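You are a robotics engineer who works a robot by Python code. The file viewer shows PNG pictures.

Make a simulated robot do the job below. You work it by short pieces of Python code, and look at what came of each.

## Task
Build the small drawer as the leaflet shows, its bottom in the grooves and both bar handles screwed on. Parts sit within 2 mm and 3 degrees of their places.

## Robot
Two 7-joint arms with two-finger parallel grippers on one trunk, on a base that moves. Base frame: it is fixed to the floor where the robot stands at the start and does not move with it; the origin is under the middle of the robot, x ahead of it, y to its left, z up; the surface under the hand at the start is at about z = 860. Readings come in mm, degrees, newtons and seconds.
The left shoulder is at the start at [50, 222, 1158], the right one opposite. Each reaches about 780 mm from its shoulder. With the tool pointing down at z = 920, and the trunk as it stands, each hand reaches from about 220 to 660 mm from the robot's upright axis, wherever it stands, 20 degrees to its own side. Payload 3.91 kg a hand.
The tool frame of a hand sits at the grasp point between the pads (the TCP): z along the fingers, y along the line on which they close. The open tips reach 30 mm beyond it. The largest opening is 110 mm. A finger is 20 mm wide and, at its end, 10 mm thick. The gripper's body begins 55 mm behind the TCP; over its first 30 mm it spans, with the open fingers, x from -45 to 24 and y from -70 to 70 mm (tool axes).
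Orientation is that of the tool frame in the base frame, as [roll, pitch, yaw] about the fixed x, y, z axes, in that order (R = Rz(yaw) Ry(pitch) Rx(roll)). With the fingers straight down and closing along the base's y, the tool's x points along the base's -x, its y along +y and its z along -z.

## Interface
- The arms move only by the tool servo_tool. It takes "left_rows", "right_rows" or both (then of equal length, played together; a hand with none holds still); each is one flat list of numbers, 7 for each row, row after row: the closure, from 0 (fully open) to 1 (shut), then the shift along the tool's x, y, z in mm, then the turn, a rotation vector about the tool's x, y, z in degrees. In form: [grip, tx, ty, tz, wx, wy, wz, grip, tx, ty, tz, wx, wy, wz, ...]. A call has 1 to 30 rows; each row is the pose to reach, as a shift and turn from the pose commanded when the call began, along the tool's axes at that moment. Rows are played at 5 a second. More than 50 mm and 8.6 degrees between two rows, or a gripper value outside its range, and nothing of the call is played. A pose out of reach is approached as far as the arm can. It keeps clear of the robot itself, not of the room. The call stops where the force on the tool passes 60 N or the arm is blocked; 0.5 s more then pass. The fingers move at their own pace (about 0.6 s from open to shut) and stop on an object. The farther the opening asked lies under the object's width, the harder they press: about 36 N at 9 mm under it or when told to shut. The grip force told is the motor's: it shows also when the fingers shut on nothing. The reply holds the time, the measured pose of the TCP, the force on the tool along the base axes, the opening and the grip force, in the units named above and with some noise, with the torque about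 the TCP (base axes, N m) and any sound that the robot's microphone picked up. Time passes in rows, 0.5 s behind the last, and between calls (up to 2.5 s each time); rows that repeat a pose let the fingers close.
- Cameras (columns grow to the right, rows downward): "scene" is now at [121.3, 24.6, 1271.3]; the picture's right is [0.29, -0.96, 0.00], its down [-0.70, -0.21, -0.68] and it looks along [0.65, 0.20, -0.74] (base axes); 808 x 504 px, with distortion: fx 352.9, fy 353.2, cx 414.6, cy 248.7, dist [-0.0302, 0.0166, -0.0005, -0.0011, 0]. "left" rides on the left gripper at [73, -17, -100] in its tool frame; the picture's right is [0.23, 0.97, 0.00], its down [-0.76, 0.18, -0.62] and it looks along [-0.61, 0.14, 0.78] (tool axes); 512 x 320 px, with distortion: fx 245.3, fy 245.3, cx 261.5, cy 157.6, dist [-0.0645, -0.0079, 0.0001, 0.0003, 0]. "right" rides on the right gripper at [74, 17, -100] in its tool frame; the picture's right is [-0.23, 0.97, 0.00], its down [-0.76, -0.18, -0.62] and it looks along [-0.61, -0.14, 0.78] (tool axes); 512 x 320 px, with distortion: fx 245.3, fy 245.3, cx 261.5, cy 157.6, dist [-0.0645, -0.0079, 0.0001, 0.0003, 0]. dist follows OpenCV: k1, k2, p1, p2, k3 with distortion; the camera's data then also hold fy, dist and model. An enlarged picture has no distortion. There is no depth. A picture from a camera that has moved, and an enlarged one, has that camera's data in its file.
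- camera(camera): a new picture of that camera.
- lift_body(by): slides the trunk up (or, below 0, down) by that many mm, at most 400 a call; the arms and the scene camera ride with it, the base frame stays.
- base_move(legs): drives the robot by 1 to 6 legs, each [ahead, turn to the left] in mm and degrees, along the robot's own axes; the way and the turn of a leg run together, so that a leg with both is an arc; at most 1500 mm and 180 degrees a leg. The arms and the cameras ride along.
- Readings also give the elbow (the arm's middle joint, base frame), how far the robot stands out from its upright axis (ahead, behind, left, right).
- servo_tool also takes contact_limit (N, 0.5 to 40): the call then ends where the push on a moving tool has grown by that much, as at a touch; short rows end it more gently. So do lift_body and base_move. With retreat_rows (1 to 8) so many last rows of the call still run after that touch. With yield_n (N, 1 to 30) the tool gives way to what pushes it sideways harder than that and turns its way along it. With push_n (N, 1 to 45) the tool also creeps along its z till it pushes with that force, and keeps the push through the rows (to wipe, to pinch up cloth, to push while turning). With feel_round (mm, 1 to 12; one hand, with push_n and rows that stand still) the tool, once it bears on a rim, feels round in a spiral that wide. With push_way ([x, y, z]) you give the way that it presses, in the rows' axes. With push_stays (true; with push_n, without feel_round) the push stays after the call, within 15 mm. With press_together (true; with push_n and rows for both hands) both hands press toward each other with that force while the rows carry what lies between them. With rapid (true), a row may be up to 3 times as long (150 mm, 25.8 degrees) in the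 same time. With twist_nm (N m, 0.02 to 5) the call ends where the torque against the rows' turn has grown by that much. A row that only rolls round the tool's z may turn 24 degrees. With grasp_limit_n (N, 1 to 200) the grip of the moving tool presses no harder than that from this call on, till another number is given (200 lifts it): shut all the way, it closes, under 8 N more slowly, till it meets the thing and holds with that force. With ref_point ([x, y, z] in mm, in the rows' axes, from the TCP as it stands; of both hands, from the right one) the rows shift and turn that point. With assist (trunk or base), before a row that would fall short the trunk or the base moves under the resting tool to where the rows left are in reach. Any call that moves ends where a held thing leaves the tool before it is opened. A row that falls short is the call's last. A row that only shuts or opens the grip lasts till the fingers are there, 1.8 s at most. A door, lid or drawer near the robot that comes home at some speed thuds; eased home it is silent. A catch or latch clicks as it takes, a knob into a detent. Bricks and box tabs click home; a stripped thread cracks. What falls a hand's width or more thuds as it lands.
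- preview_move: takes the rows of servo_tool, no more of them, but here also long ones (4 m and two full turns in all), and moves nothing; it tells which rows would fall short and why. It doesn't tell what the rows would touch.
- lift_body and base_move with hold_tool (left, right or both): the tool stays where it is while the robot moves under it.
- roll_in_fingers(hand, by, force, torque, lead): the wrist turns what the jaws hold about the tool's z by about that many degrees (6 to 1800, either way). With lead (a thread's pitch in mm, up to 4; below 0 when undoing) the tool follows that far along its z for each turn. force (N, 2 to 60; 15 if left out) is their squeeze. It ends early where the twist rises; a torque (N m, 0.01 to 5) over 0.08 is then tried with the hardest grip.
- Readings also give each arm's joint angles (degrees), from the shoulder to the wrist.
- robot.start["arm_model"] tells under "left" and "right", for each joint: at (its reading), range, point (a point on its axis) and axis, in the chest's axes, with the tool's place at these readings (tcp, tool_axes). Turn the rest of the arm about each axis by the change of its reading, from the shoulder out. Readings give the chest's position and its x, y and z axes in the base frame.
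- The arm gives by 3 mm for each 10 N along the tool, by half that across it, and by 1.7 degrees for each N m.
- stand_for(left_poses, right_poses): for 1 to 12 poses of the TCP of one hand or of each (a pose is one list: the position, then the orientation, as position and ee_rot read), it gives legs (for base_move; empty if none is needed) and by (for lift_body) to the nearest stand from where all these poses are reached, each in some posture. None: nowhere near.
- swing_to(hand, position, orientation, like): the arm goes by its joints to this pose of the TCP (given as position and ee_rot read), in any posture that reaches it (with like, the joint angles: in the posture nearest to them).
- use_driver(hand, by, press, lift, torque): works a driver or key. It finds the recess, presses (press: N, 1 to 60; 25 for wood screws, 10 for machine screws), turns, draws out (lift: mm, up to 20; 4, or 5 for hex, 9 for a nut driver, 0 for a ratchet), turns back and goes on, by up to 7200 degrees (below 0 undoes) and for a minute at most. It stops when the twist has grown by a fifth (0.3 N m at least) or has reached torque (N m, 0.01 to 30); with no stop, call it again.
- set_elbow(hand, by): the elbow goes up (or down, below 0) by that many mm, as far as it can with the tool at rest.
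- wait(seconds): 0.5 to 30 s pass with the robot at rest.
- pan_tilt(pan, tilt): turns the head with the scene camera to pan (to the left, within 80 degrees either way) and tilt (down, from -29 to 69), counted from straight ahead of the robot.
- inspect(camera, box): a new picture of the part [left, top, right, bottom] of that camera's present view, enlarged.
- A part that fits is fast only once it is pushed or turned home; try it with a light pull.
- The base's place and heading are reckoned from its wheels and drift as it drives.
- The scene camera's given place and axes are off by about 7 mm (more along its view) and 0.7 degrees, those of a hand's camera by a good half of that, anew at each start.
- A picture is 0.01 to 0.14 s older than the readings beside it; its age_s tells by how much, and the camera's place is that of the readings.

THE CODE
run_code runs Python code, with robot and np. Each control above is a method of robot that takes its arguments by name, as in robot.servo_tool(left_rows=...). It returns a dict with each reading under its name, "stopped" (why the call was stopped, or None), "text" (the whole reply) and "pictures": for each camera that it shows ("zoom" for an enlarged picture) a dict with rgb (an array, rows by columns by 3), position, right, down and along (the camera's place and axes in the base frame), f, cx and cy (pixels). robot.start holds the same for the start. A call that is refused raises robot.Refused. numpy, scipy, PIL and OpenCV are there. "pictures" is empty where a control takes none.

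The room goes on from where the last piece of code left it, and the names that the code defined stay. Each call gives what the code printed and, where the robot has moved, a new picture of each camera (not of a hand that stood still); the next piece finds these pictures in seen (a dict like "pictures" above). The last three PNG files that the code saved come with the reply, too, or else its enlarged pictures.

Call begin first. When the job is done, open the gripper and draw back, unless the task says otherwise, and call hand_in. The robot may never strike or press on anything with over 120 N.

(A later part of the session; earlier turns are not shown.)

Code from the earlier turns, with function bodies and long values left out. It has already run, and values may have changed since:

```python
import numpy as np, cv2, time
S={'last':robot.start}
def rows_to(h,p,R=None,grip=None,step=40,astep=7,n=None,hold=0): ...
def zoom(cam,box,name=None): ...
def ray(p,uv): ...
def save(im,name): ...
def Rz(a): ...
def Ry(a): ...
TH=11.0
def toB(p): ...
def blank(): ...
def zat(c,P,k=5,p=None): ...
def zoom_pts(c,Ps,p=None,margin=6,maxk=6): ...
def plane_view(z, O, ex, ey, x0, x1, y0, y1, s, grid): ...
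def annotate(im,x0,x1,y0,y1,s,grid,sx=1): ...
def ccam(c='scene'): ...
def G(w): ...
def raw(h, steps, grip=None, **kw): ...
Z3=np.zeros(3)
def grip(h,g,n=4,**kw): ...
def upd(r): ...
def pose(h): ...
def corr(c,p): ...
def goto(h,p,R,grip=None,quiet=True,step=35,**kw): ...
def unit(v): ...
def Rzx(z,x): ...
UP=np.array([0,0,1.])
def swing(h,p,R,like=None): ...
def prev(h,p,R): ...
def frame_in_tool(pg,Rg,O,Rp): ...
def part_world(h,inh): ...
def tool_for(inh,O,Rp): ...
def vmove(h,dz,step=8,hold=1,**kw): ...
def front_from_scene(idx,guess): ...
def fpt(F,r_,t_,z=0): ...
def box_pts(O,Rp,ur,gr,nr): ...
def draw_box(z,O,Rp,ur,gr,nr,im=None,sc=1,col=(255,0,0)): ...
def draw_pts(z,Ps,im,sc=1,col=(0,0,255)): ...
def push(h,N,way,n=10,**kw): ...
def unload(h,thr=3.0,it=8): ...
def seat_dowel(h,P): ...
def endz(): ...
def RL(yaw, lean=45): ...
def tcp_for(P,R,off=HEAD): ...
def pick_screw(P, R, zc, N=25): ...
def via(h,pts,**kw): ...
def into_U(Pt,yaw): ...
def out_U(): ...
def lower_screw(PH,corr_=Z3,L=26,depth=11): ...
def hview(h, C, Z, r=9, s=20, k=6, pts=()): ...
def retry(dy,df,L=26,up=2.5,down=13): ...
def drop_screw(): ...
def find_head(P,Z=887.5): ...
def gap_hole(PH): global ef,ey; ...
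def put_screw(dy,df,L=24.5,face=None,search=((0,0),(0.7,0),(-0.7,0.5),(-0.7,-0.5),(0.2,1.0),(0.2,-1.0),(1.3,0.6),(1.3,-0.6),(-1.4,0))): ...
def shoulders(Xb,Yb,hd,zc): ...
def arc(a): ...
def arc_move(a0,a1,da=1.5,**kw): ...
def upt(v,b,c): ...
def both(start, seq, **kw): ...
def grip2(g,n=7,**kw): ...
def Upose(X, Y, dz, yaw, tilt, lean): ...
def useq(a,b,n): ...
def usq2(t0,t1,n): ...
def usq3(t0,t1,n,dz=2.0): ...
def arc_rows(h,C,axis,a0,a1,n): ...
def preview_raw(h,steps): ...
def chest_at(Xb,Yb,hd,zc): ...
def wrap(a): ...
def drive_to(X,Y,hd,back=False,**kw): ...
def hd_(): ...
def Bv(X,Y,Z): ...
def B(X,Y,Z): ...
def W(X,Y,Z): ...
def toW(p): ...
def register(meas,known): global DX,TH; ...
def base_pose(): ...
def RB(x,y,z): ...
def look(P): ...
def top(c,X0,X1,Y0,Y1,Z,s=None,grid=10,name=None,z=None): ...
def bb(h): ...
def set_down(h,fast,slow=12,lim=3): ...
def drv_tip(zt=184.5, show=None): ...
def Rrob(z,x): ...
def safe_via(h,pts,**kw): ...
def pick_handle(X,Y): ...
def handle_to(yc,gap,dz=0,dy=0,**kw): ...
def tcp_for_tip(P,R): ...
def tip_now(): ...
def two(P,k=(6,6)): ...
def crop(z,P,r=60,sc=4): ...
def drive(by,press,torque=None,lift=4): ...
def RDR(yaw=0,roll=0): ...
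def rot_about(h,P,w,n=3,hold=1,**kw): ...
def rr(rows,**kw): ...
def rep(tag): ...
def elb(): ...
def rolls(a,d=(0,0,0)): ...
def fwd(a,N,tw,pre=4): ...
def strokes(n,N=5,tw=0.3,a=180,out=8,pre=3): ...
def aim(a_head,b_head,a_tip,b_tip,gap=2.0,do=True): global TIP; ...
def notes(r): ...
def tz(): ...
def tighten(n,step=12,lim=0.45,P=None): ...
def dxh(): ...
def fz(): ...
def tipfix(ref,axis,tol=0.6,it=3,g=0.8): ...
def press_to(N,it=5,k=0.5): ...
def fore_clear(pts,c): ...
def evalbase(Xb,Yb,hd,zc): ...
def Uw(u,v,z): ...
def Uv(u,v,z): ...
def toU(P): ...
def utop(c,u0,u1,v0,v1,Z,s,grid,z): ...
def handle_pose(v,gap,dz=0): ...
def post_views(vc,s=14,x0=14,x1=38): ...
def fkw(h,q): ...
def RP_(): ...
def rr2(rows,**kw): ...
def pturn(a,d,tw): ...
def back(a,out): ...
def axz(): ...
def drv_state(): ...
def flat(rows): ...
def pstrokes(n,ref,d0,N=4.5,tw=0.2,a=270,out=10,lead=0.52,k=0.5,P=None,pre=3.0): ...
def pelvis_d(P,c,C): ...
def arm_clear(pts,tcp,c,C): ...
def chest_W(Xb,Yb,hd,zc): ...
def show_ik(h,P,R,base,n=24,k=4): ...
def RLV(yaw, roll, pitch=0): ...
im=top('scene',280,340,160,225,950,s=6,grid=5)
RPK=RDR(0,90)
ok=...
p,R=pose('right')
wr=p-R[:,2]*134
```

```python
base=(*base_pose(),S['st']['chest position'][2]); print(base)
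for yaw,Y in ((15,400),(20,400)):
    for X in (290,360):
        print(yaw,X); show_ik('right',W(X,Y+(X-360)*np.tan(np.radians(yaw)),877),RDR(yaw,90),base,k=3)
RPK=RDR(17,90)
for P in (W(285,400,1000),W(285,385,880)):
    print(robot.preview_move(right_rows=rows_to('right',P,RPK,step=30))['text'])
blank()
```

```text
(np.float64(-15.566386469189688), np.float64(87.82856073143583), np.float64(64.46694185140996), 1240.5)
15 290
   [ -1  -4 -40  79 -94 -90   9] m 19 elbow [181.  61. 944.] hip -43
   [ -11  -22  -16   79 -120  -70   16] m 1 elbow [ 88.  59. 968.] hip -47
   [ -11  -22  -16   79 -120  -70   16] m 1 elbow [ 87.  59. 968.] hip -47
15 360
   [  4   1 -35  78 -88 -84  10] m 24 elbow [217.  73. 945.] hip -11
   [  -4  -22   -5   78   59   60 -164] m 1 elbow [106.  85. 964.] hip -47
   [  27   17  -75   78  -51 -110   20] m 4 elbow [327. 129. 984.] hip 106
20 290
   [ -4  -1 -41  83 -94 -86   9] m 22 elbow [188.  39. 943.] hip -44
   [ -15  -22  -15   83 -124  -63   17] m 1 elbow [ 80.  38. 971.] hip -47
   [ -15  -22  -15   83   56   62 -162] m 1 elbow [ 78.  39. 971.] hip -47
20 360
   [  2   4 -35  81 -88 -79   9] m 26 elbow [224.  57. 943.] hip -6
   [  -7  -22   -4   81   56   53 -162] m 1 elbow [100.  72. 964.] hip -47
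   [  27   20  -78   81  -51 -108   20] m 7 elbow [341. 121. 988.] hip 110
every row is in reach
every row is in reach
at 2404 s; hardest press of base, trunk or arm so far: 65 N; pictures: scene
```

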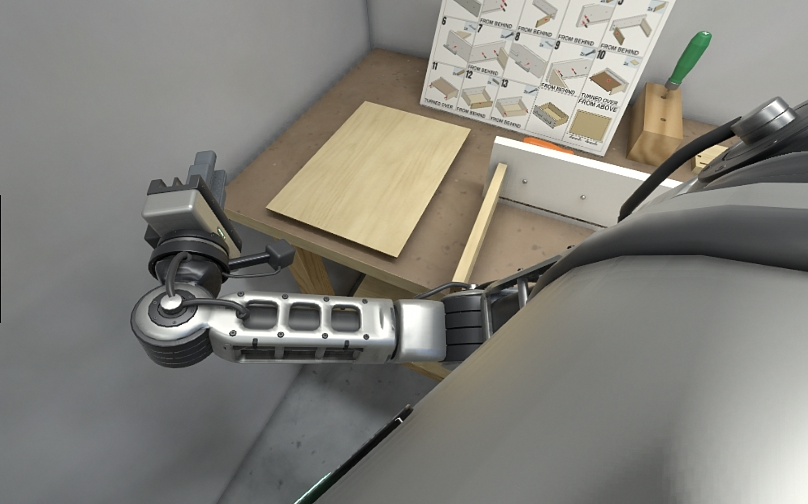

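```python
safe_via('right',[(W(256,500,1090),RDR(35,90))]); elb()
r=upd(robot.base_move(legs=[[-90,0]])); notes(r)
base=(*base_pose(),S['st']['chest position'][2]); print(base)
for X in (290,360): show_ik('right',W(X,400+(X-360)*0.27,877),RDR(15,90),base,k=3)
RPK=RDR(15,90)
ok=safe_via('right',[(W(280,400,1040),RDR(22,90))]); elb()
if ok: ok=safe_via('right',[(W(280,385,960),RDR(18,90))]); elb()
if ok: ok=safe_via('right',[(W(280,380,882),RPK)]); elb(); bb('right')
look(W(380,400,870))
p=ccam('right'); save(np.ascontiguousarray(np.rot90(cv2.resize(p['rgb'],None,fx=1.6,fy=1.6,interpolation=cv2.INTER_CUBIC),-1)),'a.png')
```

```text
elbow [231. 163. 976.] [ 23  -3 -50 102 -70 -87 -28]
(np.float64(-56.83889716240105), np.float64(5.671212544686572), np.float64(64.36694185140996), 1240.5)
   [ 15  -8 -37  60 -88 -86  13] m 15 elbow [158.  61. 962.] hip 25
   [   9  -22  -11   60 -116  -70   16] m 1 elbow [ 88.  60. 972.] hip -4
   [  34    4  -76   60  -47 -107   22] m 7 elbow [241. 105. 994.] hip 109
   [ 21  -3 -33  55 -84 -79  15] m 19 elbow [193.  78. 970.] hip 56
   [  16  -21    3   55 -122  -61   20] m 1 elbow [111.  89. 980.] hip 32
   [ 38   9 -75  55 -43 -98  24] m 16 elbow [ 269.  111. 1008.] hip 135
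   elbow [208.  69. 968.] [ 21   0 -45  94 -74 -91 -18]
   elbow [197.  54. 960.] [ 17   0 -46  82 -78 -92  -4]
   elbow [177.  67. 964.] [ 18  -5 -46  61 -80 -93  13]
t=2409.8 right p=[277.  380.6 882.5] z=[0.97 0.26 0.  ] x=[ 0.26 -0.97 -0.  ] F=[-0.5  0.4 -0.2] T=[ 0.02 -0.    0.02] w=19.7 g=0.1 q=[ 18  -5 -46  61 -80 -93  13]
at 2411 s; hardest press of base, trunk or arm so far: 65 N; pictures: scene, right, left, a.png.png
```

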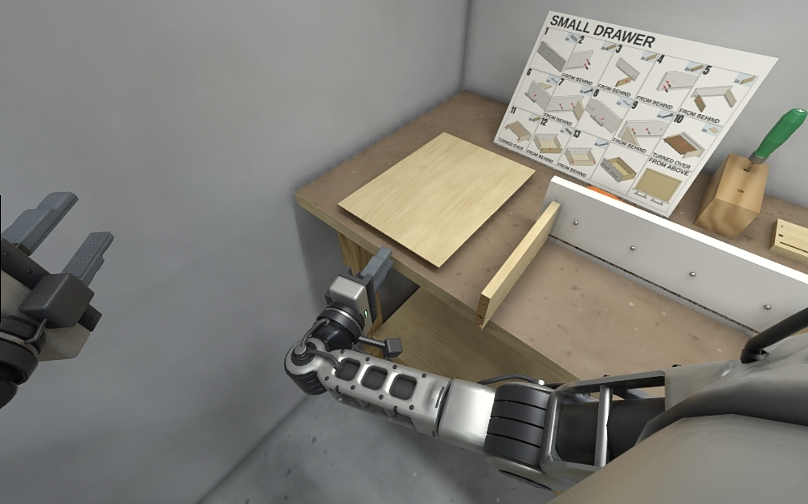

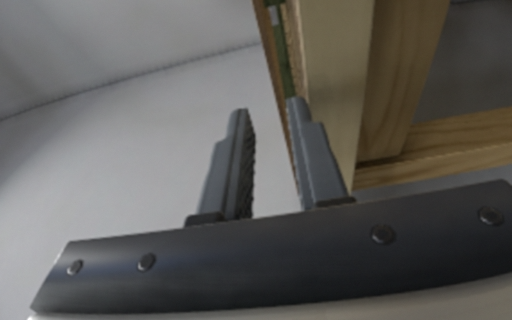

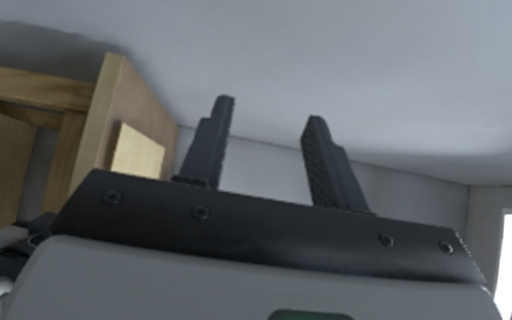

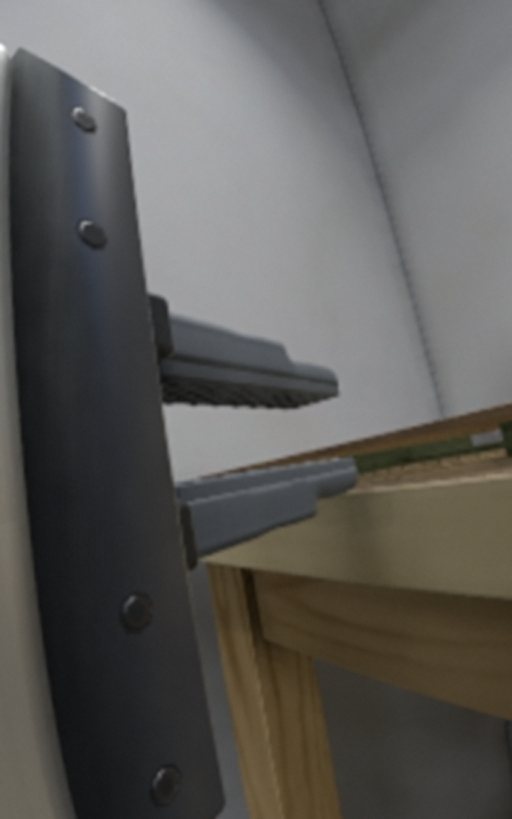

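```python
p=ccam('right'); print('cam',toW(p['position']))
z=zoom_pts('right',[W(345,560,868),W(345,380,868),W(700,560,868),W(450,400,880)],margin=10)
im=z['rgb'].copy()
pts=[W(345,y,875) for y in range(380,561,20)]; draw_pts(z,pts,im,1,(255,0,0))
pts=[W(325,y,860) for y in range(380,561,20)]; draw_pts(z,pts,im,1,(0,0,255))
save(np.ascontiguousarray(np.rot90(cv2.resize(im,None,fx=2,fy=2,interpolation=cv2.INTER_CUBIC),-1)),'a.png')
z2=zat('right',W(400,430,867),5); im2=z2['rgb'].copy(); save(np.ascontiguousarray(np.rot90(cv2.resize(im2,None,fx=2,fy=2,interpolation=cv2.INTER_CUBIC),-1)),'b.png')
```

```text
cam [208.58 290.87 870.08]
at 2411 s; hardest press of base, trunk or arm so far: 65 N; pictures: a.png.png, b.png.png
```

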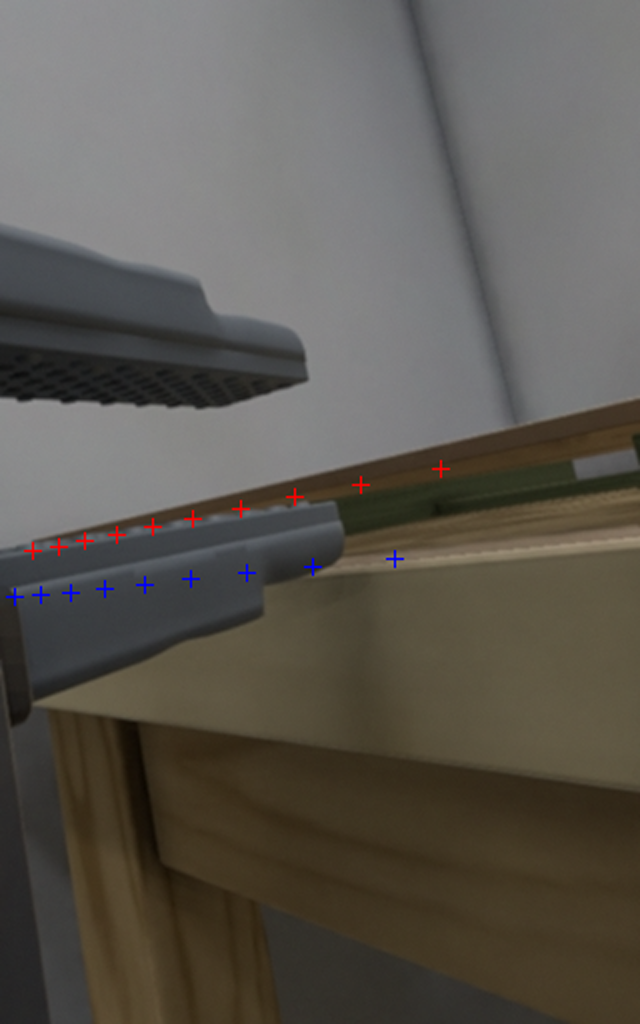

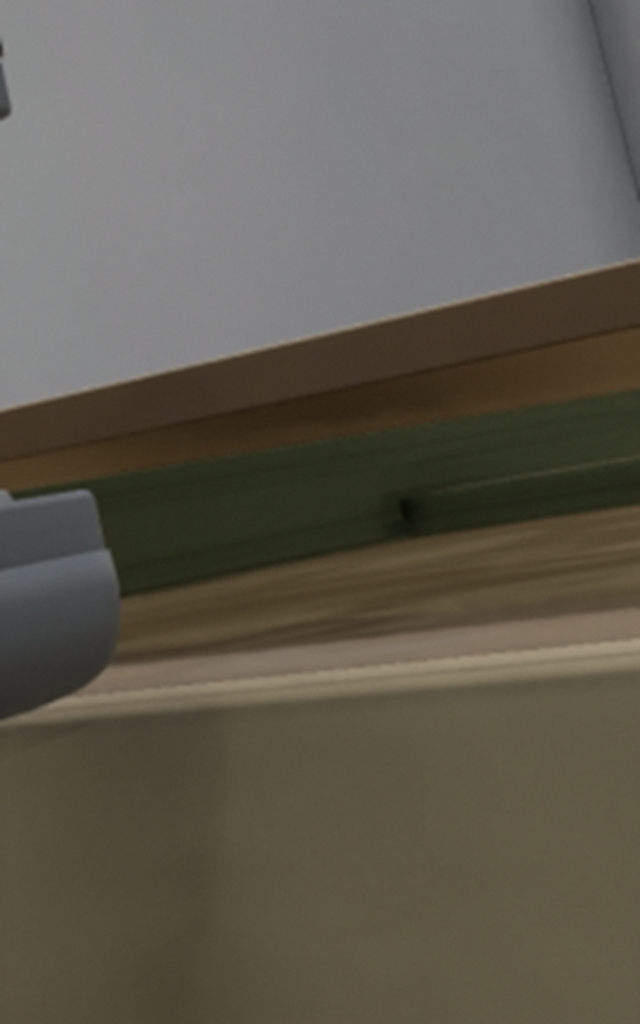

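```python
p=ccam('right'); z3=corr('right',zoom('right',[225,0,225+102,64])); im=z3['rgb'].copy()
save(np.ascontiguousarray(np.rot90(cv2.resize(im,None,fx=2,fy=2,interpolation=cv2.INTER_CUBIC),-1)),'a.png')
def azel(z,xd,yd):
    v=toB(ray(z,(yd/2,319.5-xd/2))[0]*1000); return round(np.degrees(np.arctan2(v[1],v[0])),1),round(v[2]/np.hypot(v[0],v[1]),4)
for pt in [(633,435),(633,487),(575,460),(578,478),(440,500),(440,515),(345,495),(345,535)]: print(pt,azel(z,*pt))
```

```text
(633, 435) (np.float64(21.4), np.float64(0.0257))
(633, 487) (np.float64(22.1), np.float64(-0.0304))
(575, 460) (np.float64(24.9), np.float64(0.0099))
(578, 478) (np.float64(25.0), np.float64(-0.0107))
(440, 500) (np.float64(33.7), np.float64(-0.0089))
(440, 515) (np.float64(33.9), np.float64(-0.0267))
(345, 495) (np.float64(39.9), np.float64(0.0174))
(345, 535) (np.float64(40.5), np.float64(-0.0317))
at 2411 s; hardest press of base, trunk or arm so far: 65 N; pictures: a.png.png
```

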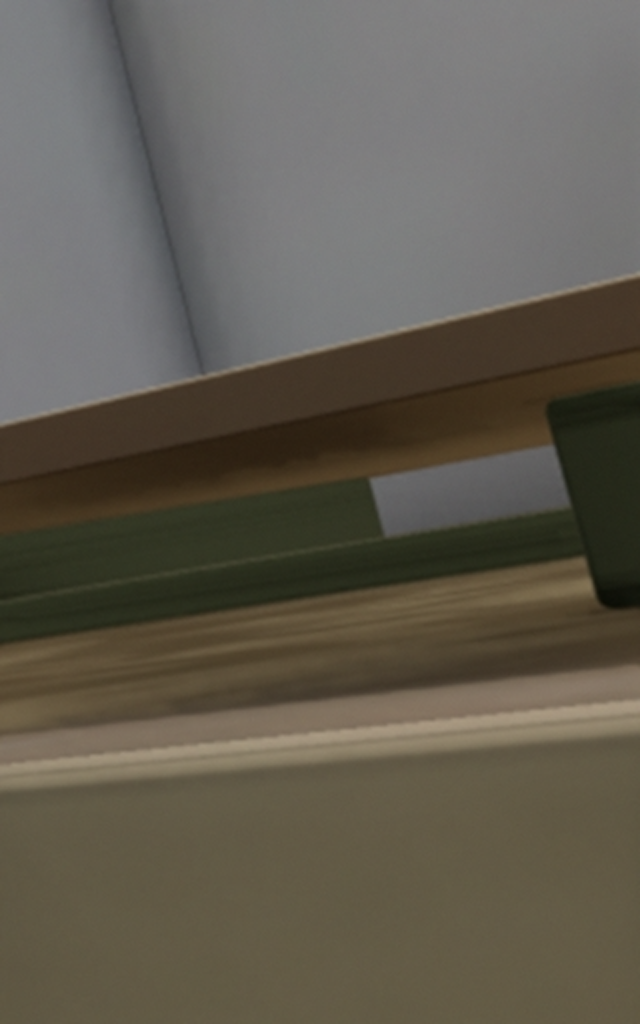

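```python
grip('right',G(14),n=4)
def RPKp(p): return Rzx(B(np.cos(np.radians(15))*np.cos(np.radians(p)),np.sin(np.radians(15))*np.cos(np.radians(p)),-np.sin(np.radians(p))),UP)@Rz(90)
goto('right',W(290,385,885),RPKp(4),step=8)
goto('right',W(307,389,885),RPKp(4),step=6); bb('right')
r=vmove('right',-10,step=0.6,hold=0,contact_limit=2); bb('right'); Z0=pose('right')[0][2]
vmove('right',3.5,step=2); bb('right')
z=zat('right',W(345,400,872),3); save(np.ascontiguousarray(np.rot90(cv2.resize(z['rgb'],None,fx=1.6,fy=1.6,interpolation=cv2.INTER_CUBIC),-1)),'a.png')
```

```text
t=2415.2 right p=[307.5 388.2 885.3] z=[ 0.96  0.25 -0.07] x=[ 0.26 -0.97 -0.  ] F=[-0.4 -0.1 -0.3] T=[0.02 0.03 0.  ] w=13.9 g=0.0 q=[ 19  -3 -42  65 -75 -89   9]
   ! stopped in row 13 (right hand): the force on the tool changed by as much as was asked; the commanded pose now lies on the row's line, as far along as the tool got
t=2418.3 right p=[307.4 387.8 879.2] z=[ 0.96  0.26 -0.07] x=[ 0.26 -0.97 -0.  ] F=[0.2 0.6 1.1] T=[-0.04 -0.03 -0.01] w=13.8 g=0.1 q=[ 19  -3 -43  63 -76 -88  11]
t=2419.4 right p=[308.  388.9 880.7] z=[ 0.96  0.25 -0.07] x=[ 0.26 -0.97 -0.  ] F=[ 0.5 -0.7  0.7] T=[0.01 0.01 0.01] w=13.9 g=0.1 q=[ 19  -3 -42  64 -75 -88  10]
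at 2419 s; hardest press of base, trunk or arm so far: 65 N; pictures: scene, right, a.png.png
```

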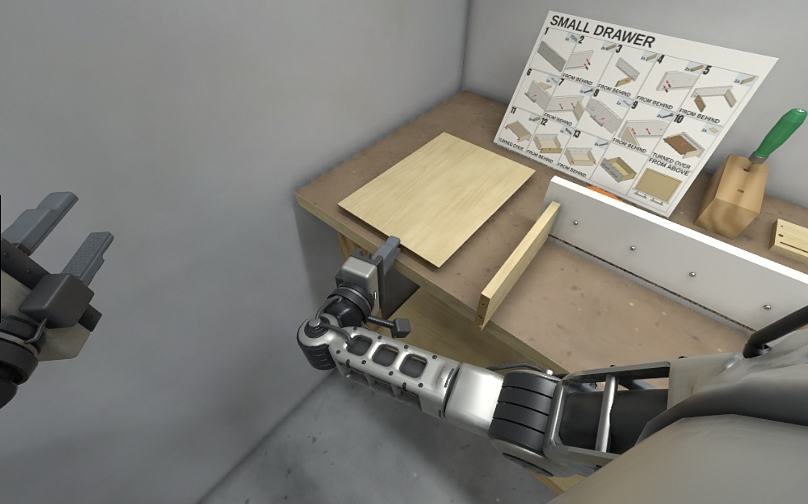

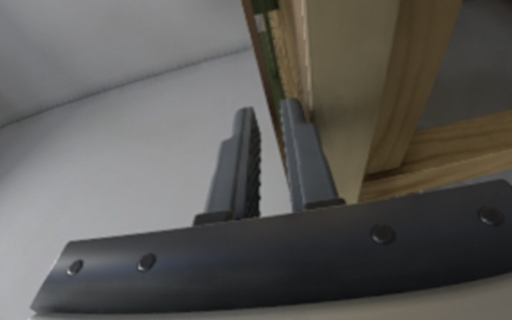

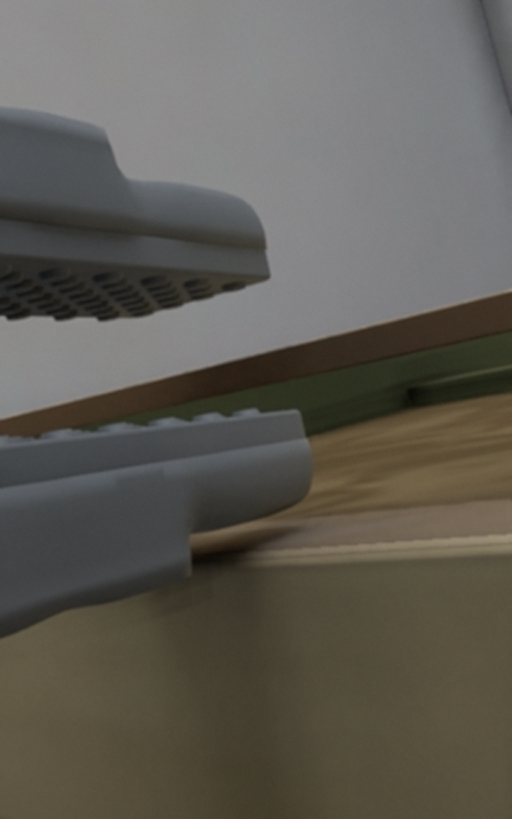

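```python
def mpose(h,n=4):
    ps=[]
    for i in range(n): upd(robot.wait(seconds=0.5)); ps.append(pose(h)[0])
    return np.mean(ps,0)
m=mpose('right'); print(toW(m))
raw('right',[(UP*(882.3-m[2]),Z3)]*3); m=mpose('right'); print(toW(m))
HZ=B(np.cos(np.radians(15)),np.sin(np.radians(15)),0)
r=raw('right',[(HZ*1.0*k,Z3) for k in range(1,24)],contact_limit=2); bb('right'); print(r['stopped'])
z=zat('right',W(345,400,872),3); save(np.ascontiguousarray(np.rot90(cv2.resize(z['rgb'],None,fx=1.6,fy=1.6,interpolation=cv2.INTER_CUBIC),-1)),'a.png')
im=top('scene',300,400,290,580,878.5,s=3,grid=10); save(im,'b.png')
```

```text
[307.8  387.99 880.84]
[307.61 387.17 882.2 ]
t=2429.1 right p=[330.8 393.4 883.2] z=[ 0.96  0.26 -0.07] x=[ 0.26 -0.97 -0.  ] F=[-0.2  0.6  0. ] T=[-0.    0.04  0.03] w=13.8 g=0.2 q=[ 20  -1 -41  63 -74 -86  10]
None
at 2429 s; hardest press of base, trunk or arm so far: 65 N; pictures: scene, right, a.png.png, b.png.png
```

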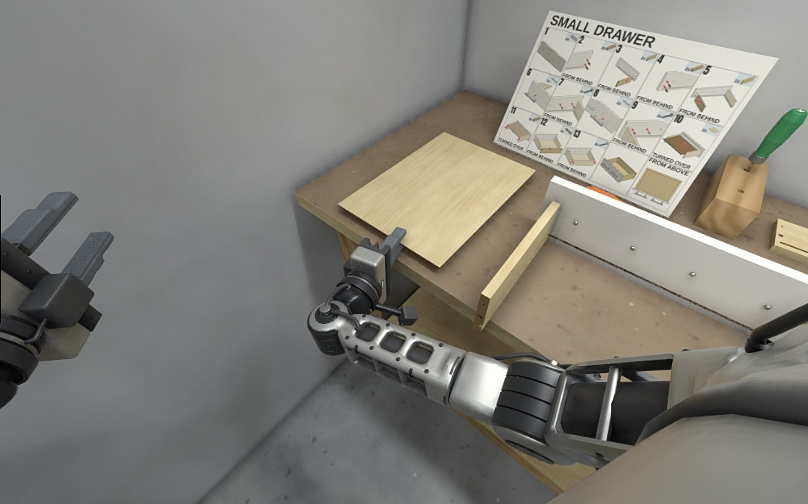

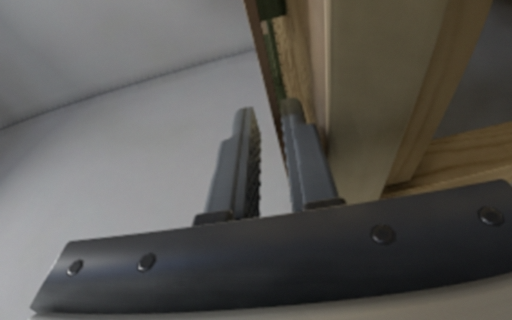

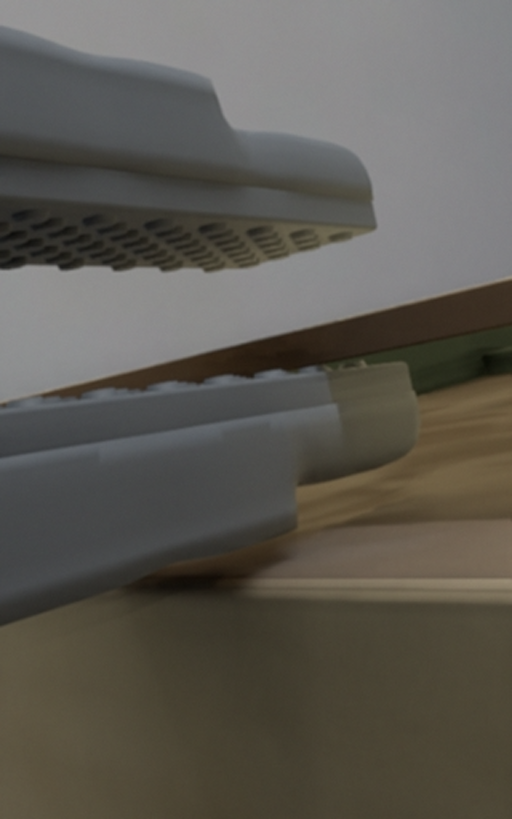

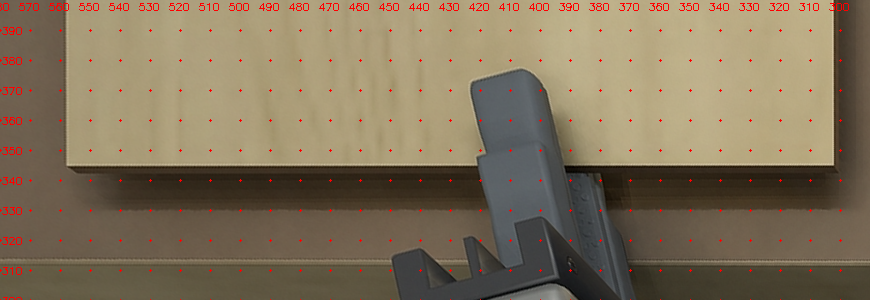

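```python
p,R=pose('right'); Pst=p+R@np.array([0,21.3,2.0])
ax=np.cross(UP,HZ)
rot_about('right',Pst,-ax*2.8,n=3); bb('right')
r=vmove('right',-4,step=0.4,hold=0,contact_limit=1.5); bb('right')
vmove('right',0.8); m=mpose('right',3); print(toW(m))
r=raw('right',[(HZ*1.0*k,Z3) for k in range(1,29)],contact_limit=2.5); bb('right'); print(r['stopped'])
im=top('scene',300,420,290,580,878.5,s=3,grid=10); save(im,'b.png')
```

```text
t=2430.2 right p=[329.4 394.  882.4] z=[ 0.96  0.26 -0.02] x=[ 0.26 -0.96  0.  ] F=[ 0.2  0.2 -1.1] T=[-0.01  0.01  0.  ] w=13.5 g=0.4 q=[ 21  -1 -42  61 -76 -87  12]
   ! stopped in row 7 (right hand): the force on the tool changed by as much as was asked; the commanded pose now lies on the row's line, as far along as the tool got
t=2432.0 right p=[329.  392.8 881.7] z=[ 0.96  0.26 -0.02] x=[ 0.26 -0.96  0.  ] F=[-0.5  0.1  0. ] T=[-0.02  0.01  0.01] w=13.4 g=0.1 q=[ 21  -1 -42  61 -76 -87  12]
[330.15 394.45 881.97]
t=2439.9 right p=[356.1 399.8 882.3] z=[ 0.96  0.26 -0.02] x=[ 0.26 -0.96  0.  ] F=[-0.2  0.   0.7] T=[-0.02 -0.03 -0.02] w=13.5 g=0.0 q=[ 23   0 -41  58 -75 -84  13]
None
at 2440 s; hardest press of base, trunk or arm so far: 65 N; pictures: scene, right, b.png.png
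```

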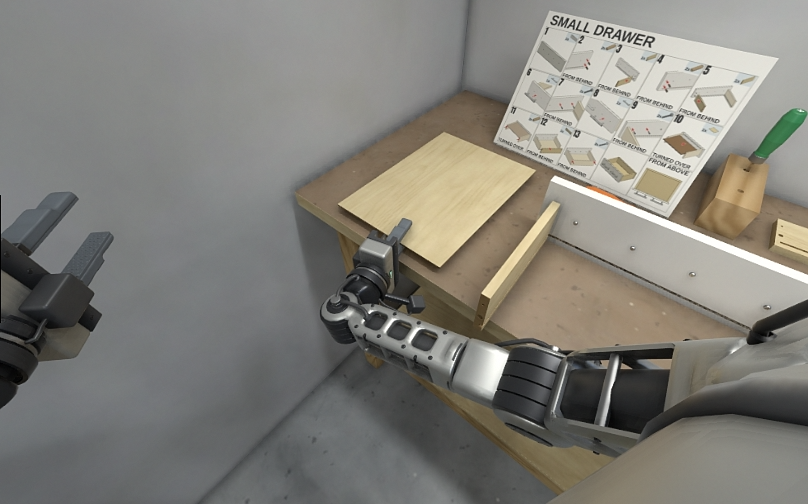

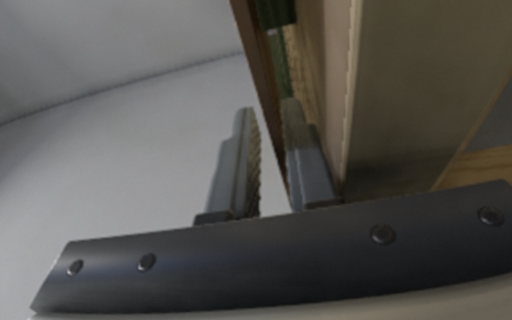

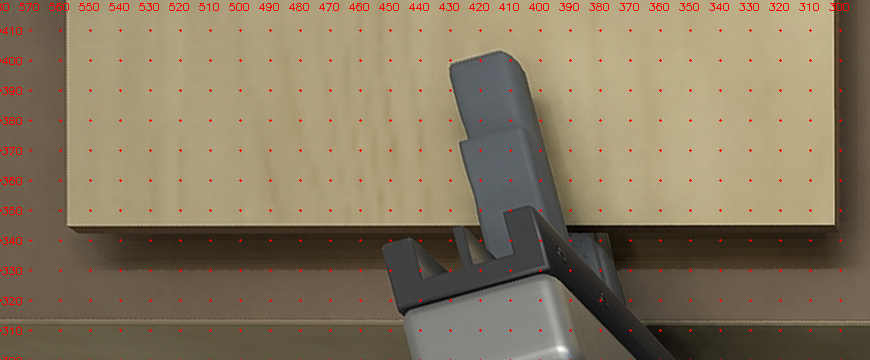

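```python
grip('right',G(8),n=3); grip('right',1,n=7); bb('right')
pg,Rg=pose('right')
vmove('right',25,step=3); bb('right')
im=top('scene',300,760,260,600,906,s=1.8,grid=20); save(im,'b.png')
```

```text
t=2442.4 right p=[356.  400.9 882.6] z=[ 0.96  0.26 -0.02] x=[ 0.26 -0.96 -0.  ] F=[-0.3  0.1  0.2] T=[ 0.15 -0.11  0.01] w=3.6 g=36.3 q=[ 23   0 -41  58 -75 -84  14]
t=2445.2 right p=[355.8 402.2 907.2] z=[ 0.96  0.26 -0.03] x=[ 0.26 -0.96  0.  ] F=[-0.2 -0.3 -2.8] T=[-0.11  0.57  0.01] w=3.6 g=36.0 q=[ 22   1 -40  65 -74 -84   8]
at 2445 s; hardest press of base, trunk or arm so far: 65 N; pictures: scene, right, b.png.png
```

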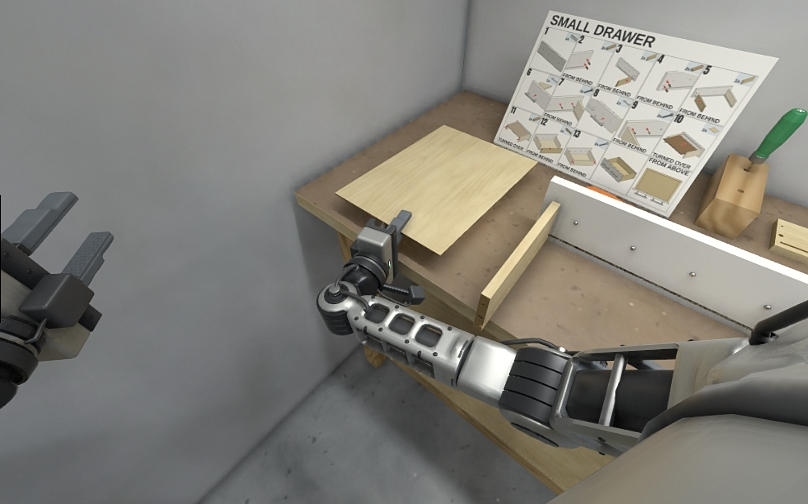

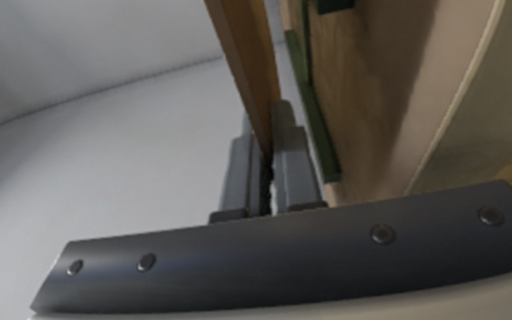

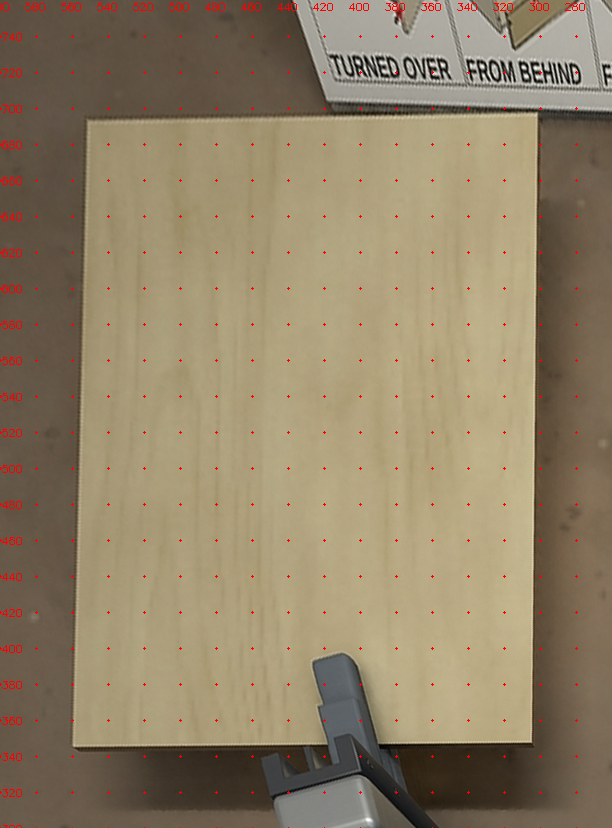

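```python
ang=np.radians(15); 
# panel frame in the right tool: columns long axis, short axis, normal
Rp_t=np.array([[np.sin(ang),0,np.cos(ang)],[-np.cos(ang),0,np.sin(ang)],[0,-1,0]]).T
Op_t=Rp_t@np.array([525-356.0,430-400.9,0]); PIN=(Op_t,Rp_t); print(np.linalg.det(Rp_t))
O,Rp=part_world('right',PIN); print(toW(O),np.round(Rz(-TH)@Rp,3))
ok=safe_via('left',[(RB(400,340,1130),RLV(-15,-90))]); bb('left')
def pan_pose(X,Y,Z,yaw,lift=1.5): 
    return tool_for(PIN,W(X,Y,Z),Rz(TH+yaw)@Ry(-lift))
seq=[(520,430,990,0,1.0),(480,430,1070,0,1.5),(380,440,1070,30,1.5),(260,440,1070,60,1.5),(150,440,1070,88,1.5)]
for s in seq:
    ok=ok and safe_via('right',[pan_pose(*s)]); elb()
    if not ok: break
bb('right'); look(W(150,400,1070)); blank()
```

```text
0.9999999999999999
[524.57 432.25 902.96] [[ 1.   -0.01  0.02]
 [ 0.01  1.    0.01]
 [-0.02 -0.01  1.  ]]
t=2447.1 left p=[-190.8  514.5 1129.7] z=[ 0.65  0.76 -0.  ] x=[-0.76  0.65 -0.  ] F=[ 0.2 -0.4  0.3] T=[-0.04  0.01 -0.02] w=44.1 g=0.1 q=[ 21 109 -61 135 -73 -44  65]
   elbow [228.  68. 969.] [ 22   3 -39  81 -74 -88  -7]
   elbow [206.  88. 977.] [ 24  -2 -41  92 -77 -93 -21]
   elbow [255. -30. 954.] [  8  17 -51 125 -68 -79 -26]
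   elbow [ 342. -113. 1008.] [  0  42 -55 142 -60 -59 -17]
   elbow [ 403. -136. 1081.] [  2  60 -52 143 -59 -30   3]
t=2455.5 right p=[ 173.4  270.4 1066.4] z=[-0.22  0.97  0.03] x=[0.98 0.22 0.01] F=[ 0.2 -0.4 -3.7] T=[-0.48 -0.08  0.04] w=3.6 g=35.8 q=[  2  60 -52 143 -59 -30   3]
at 2457 s; hardest press of base, trunk or arm so far: 65 N; pictures: scene, right, left
```

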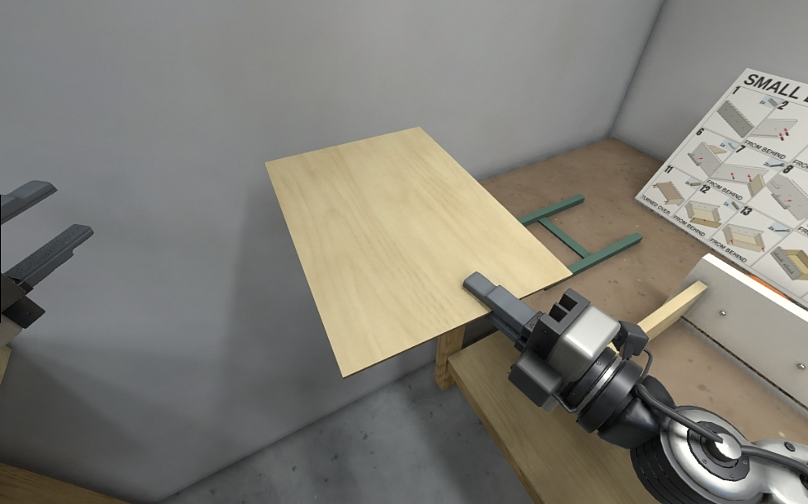

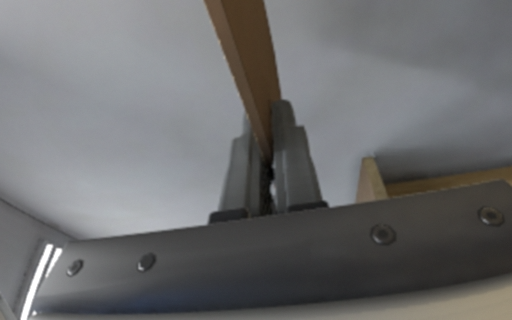

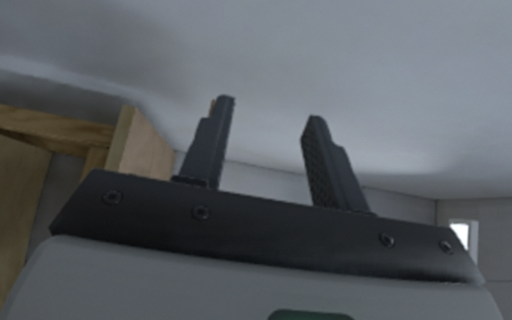

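```python
print(toW(np.array(S['st']['left_elbow'])),S['st']['stands out'])
x,y,h=base_pose()
r=upd(robot.base_move(legs=[[-100,0],[0,float(109-h)],[-280,0],[0,-43]])); notes(r); print(np.round(base_pose(),1),S['st']['chest position']); bb('right')
look(W(400,0,900))
im=top('scene',260,600,-230,250,950,s=2,grid=20); save(im,'b.png')
```

```text
[-501.17  253.49 1315.9 ] [431.0, 293.0, 575.0, 539.0]
[ -11.1 -348.5   65.2] [26.0, -344.9, 1240.8]
t=2464.1 right p=[ 211.1  -81.7 1066.3] z=[-0.24  0.97  0.03] x=[0.97 0.24 0.01] F=[ 0.5  0.3 -2.7] T=[-0.51 -0.09  0.01] w=3.6 g=35.6 q=[  2  60 -52 143 -59 -30   3]
at 2466 s; hardest press of base, trunk or arm so far: 65 N; pictures: scene, right, left, b.png.png
```

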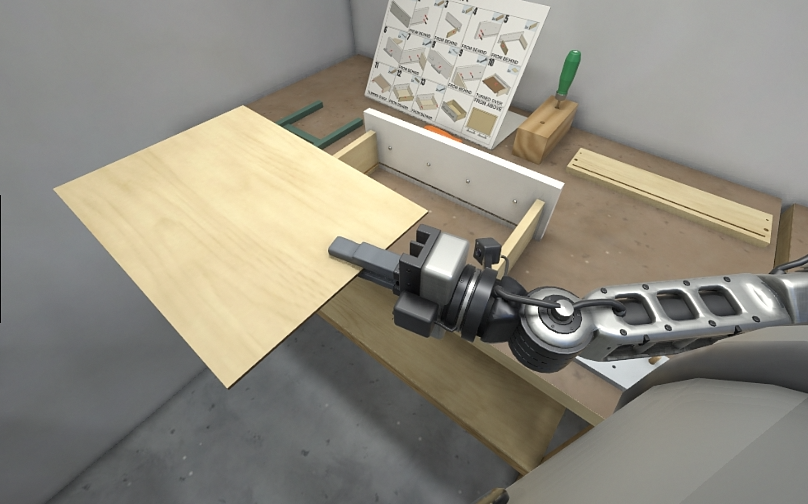

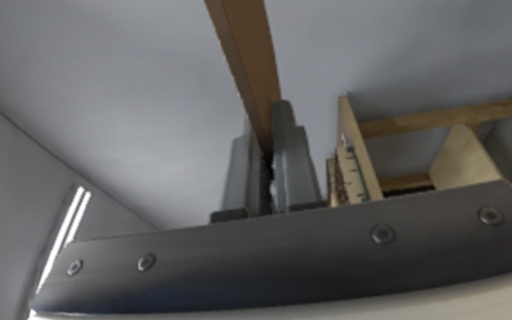

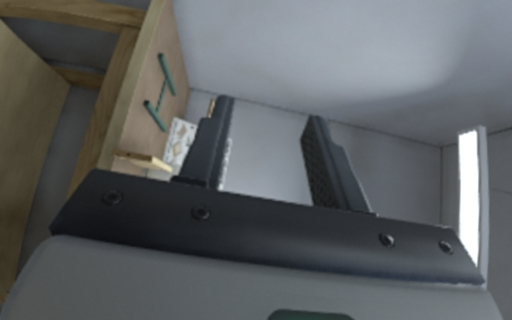

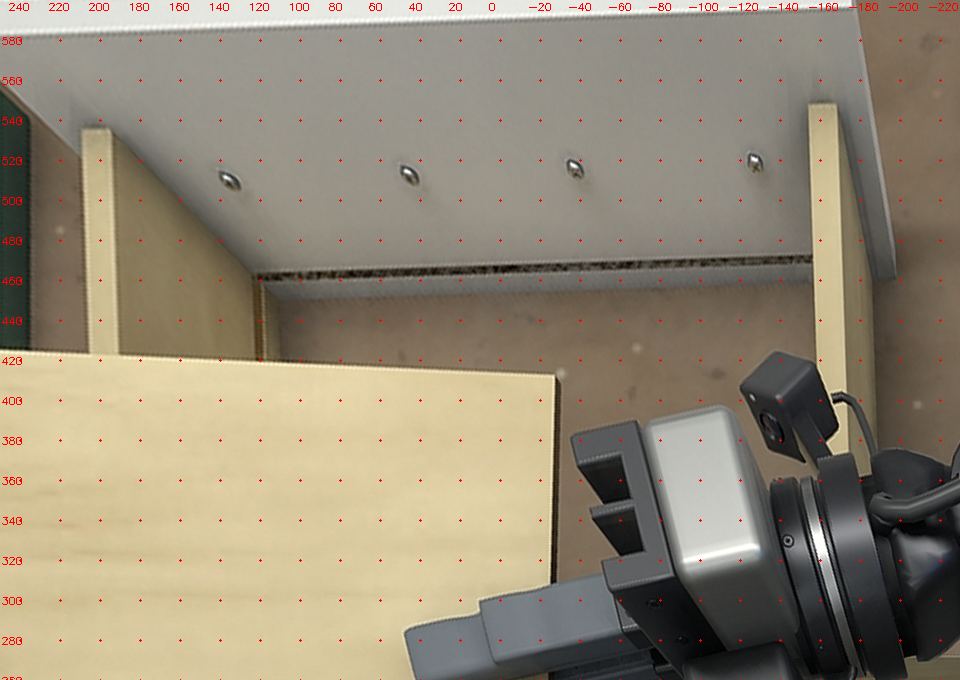

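```python
register([W(536.5,202,950),W(549,-161,950)],[(544.5,196),(554.7,-167.8)]); print(np.round(base_pose(),1))
U0=np.array([549.6,14.1]); UY=1.6
p,R=pan_pose(190,130,1050,90+UY,0)
if safe_via('right',[(p,R)]): goto('right',p,R); bb('right'); elb()
O,Rp=part_world('right',PIN); print(toW(O),np.round(Rz(-TH)@Rp,3))
RLP=Rzx(-Rp[:,1],Rp[:,0]); print(toB(RLP[:,1]))
PL=O+Rp[:,1]*112
ok=safe_via('left',[(W(-40,150,1090),RDR(25,-90)),(PL-RLP[:,2]*75,RLP)]); bb('left'); print(toW(np.array(S['st']['left_elbow'])))
look(O)
im=top('scene',20,340,-80,330,toW(O)[2]+1.75,s=2,grid=20); save(im,'b.png')
```

```text
TH 7.6 DX [-11.66   4.65   0.  ] res [[0.0, -0.4], [-0.0, 0.4]]
[  -6.6 -351.4   64.8]
t=2467.7 right p=[ 223.3  -38.9 1050.9] z=[-0.28  0.96  0.01] x=[ 0.96  0.28 -0.01] F=[-0.5 -0.6 -4.5] T=[-0.51 -0.1   0.  ] w=3.6 g=36.0 q=[ 13  55 -54 133 -50 -22   0]
   elbow [ 448. -452. 1063.] [ 13  55 -54 133 -50 -22   0]
[ 189.94  129.31 1051.61] [[-0.03 -1.    0.01]
 [ 1.   -0.03 -0.  ]
 [ 0.    0.01  1.  ]]
[ 0.01 -0.    1.  ]
t=2471.0 left p=[   2.1  124.6 1053.8] z=[ 1.    0.02 -0.01] x=[-0.02  1.    0.  ] F=[-0.1  0.   0.6] T=[-0.   -0.02 -0.02] w=44.1 g=0.0 q=[  46   74  -75  107 -165  -35  139]
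[-407.01  -25.65 1173.5 ]
at 2473 s; hardest press of base, trunk or arm so far: 65 N; pictures: scene, right, left, b.png.png
```

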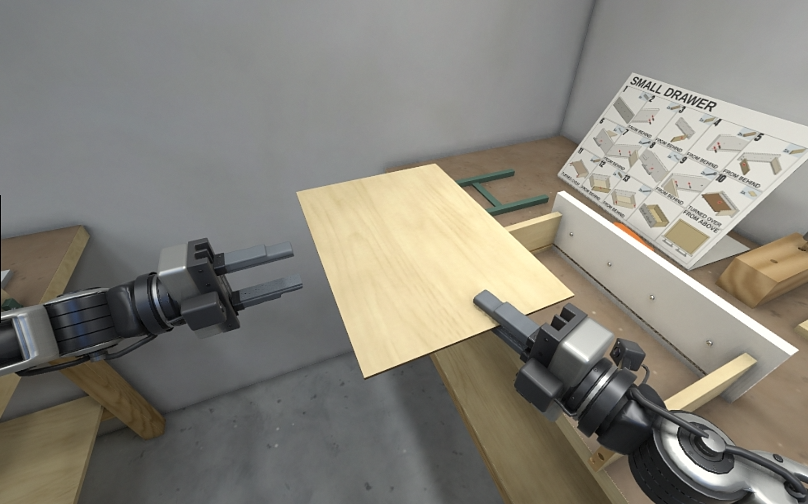

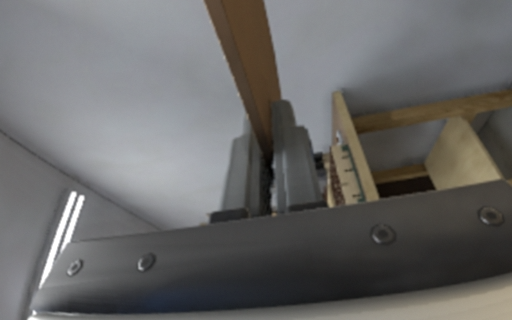

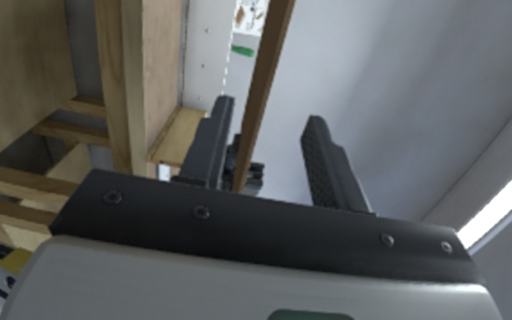

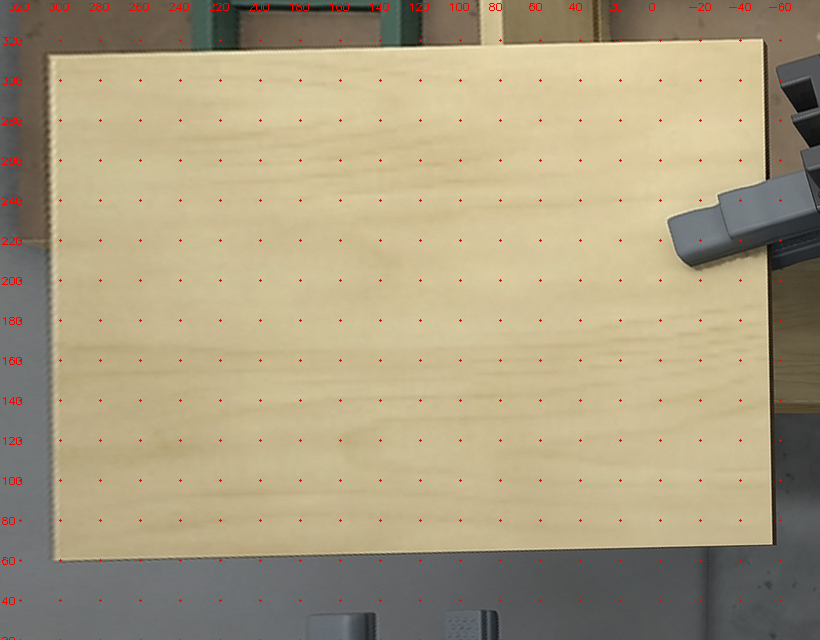

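```python
safe_via('left',[(PL-RLP[:,2]*150,RLP)]); bb('left')
p,R=pose('left'); q=np.array(S['st']['left_joint angles']); like=q.copy(); like[4]+=180; like[5]*=-1; like[6]-=180
try: swing('left',p,R,like)
except Exception as e: print(e)
blank()
```

```text
t=2474.0 left p=[ -72.7  122.5 1054. ] z=[ 1.    0.02 -0.01] x=[-0.02  1.    0.  ] F=[-0.6 -0.4  0.2] T=[-0.03 -0.01 -0.02] w=44.1 g=0.1 q=[  49   84  -82  106 -162  -47  136]
t=2478.8 left p=[ -73.7  121.9 1053.6] z=[ 1.    0.02 -0.01] x=[-0.02  1.    0.  ] F=[-0.7  0.2  0.1] T=[ 0.01 -0.01  0.03] w=44.1 g=0.0 q=[ 46  84 -79 106  18  47 -44]
at 2479 s; hardest press of base, trunk or arm so far: 65 N; pictures: scene, left
```

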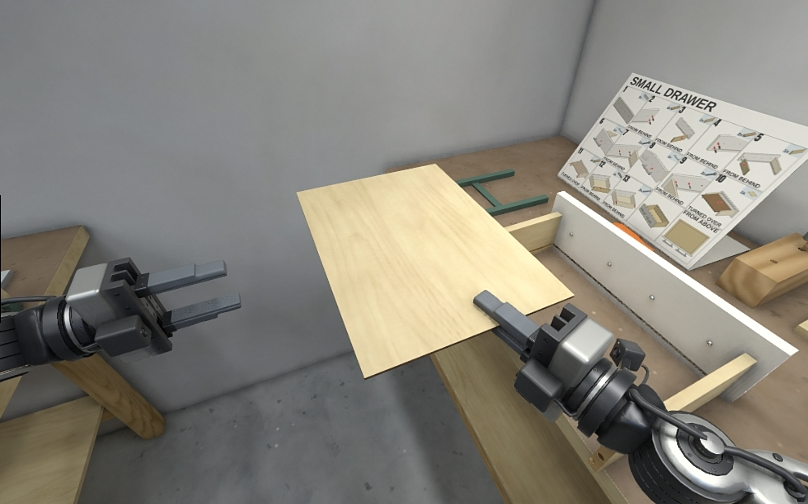

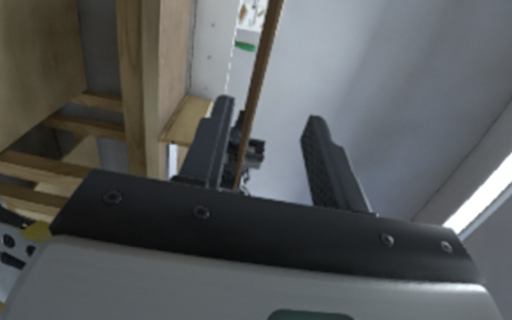

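```python
O,Rp=part_world('right',PIN); RLP=Rzx(-Rp[:,1],Rp[:,0]); PL=O+Rp[:,1]*117-Rp[:,0]*2
safe_via('left',[(PL-RLP[:,2]*55,RLP)]); goto('left',PL,RLP,step=12); bb('left')
p,R=pose('left'); z=zat('left',p+R@np.array([10,0,10.]),3)
im=plane_view(z,p+R@np.array([10.,0,0]),R[:,1],R[:,2],-35,35,-30,45,8,5); save(annotate(im,-35,35,-30,45,8,5),'a.png')
```

```text
t=2482.4 left p=[  74.5  124.1 1050.6] z=[ 1.    0.02 -0.01] x=[-0.02  1.    0.  ] F=[ 0.  -0.5 -0.2] T=[ 0.01  0.06 -0.02] w=44.1 g=0.0 q=[ 52  62 -78 105  16  25 -43]
at 2482 s; hardest press of base, trunk or arm so far: 65 N; pictures: scene, left, a.png.png
```

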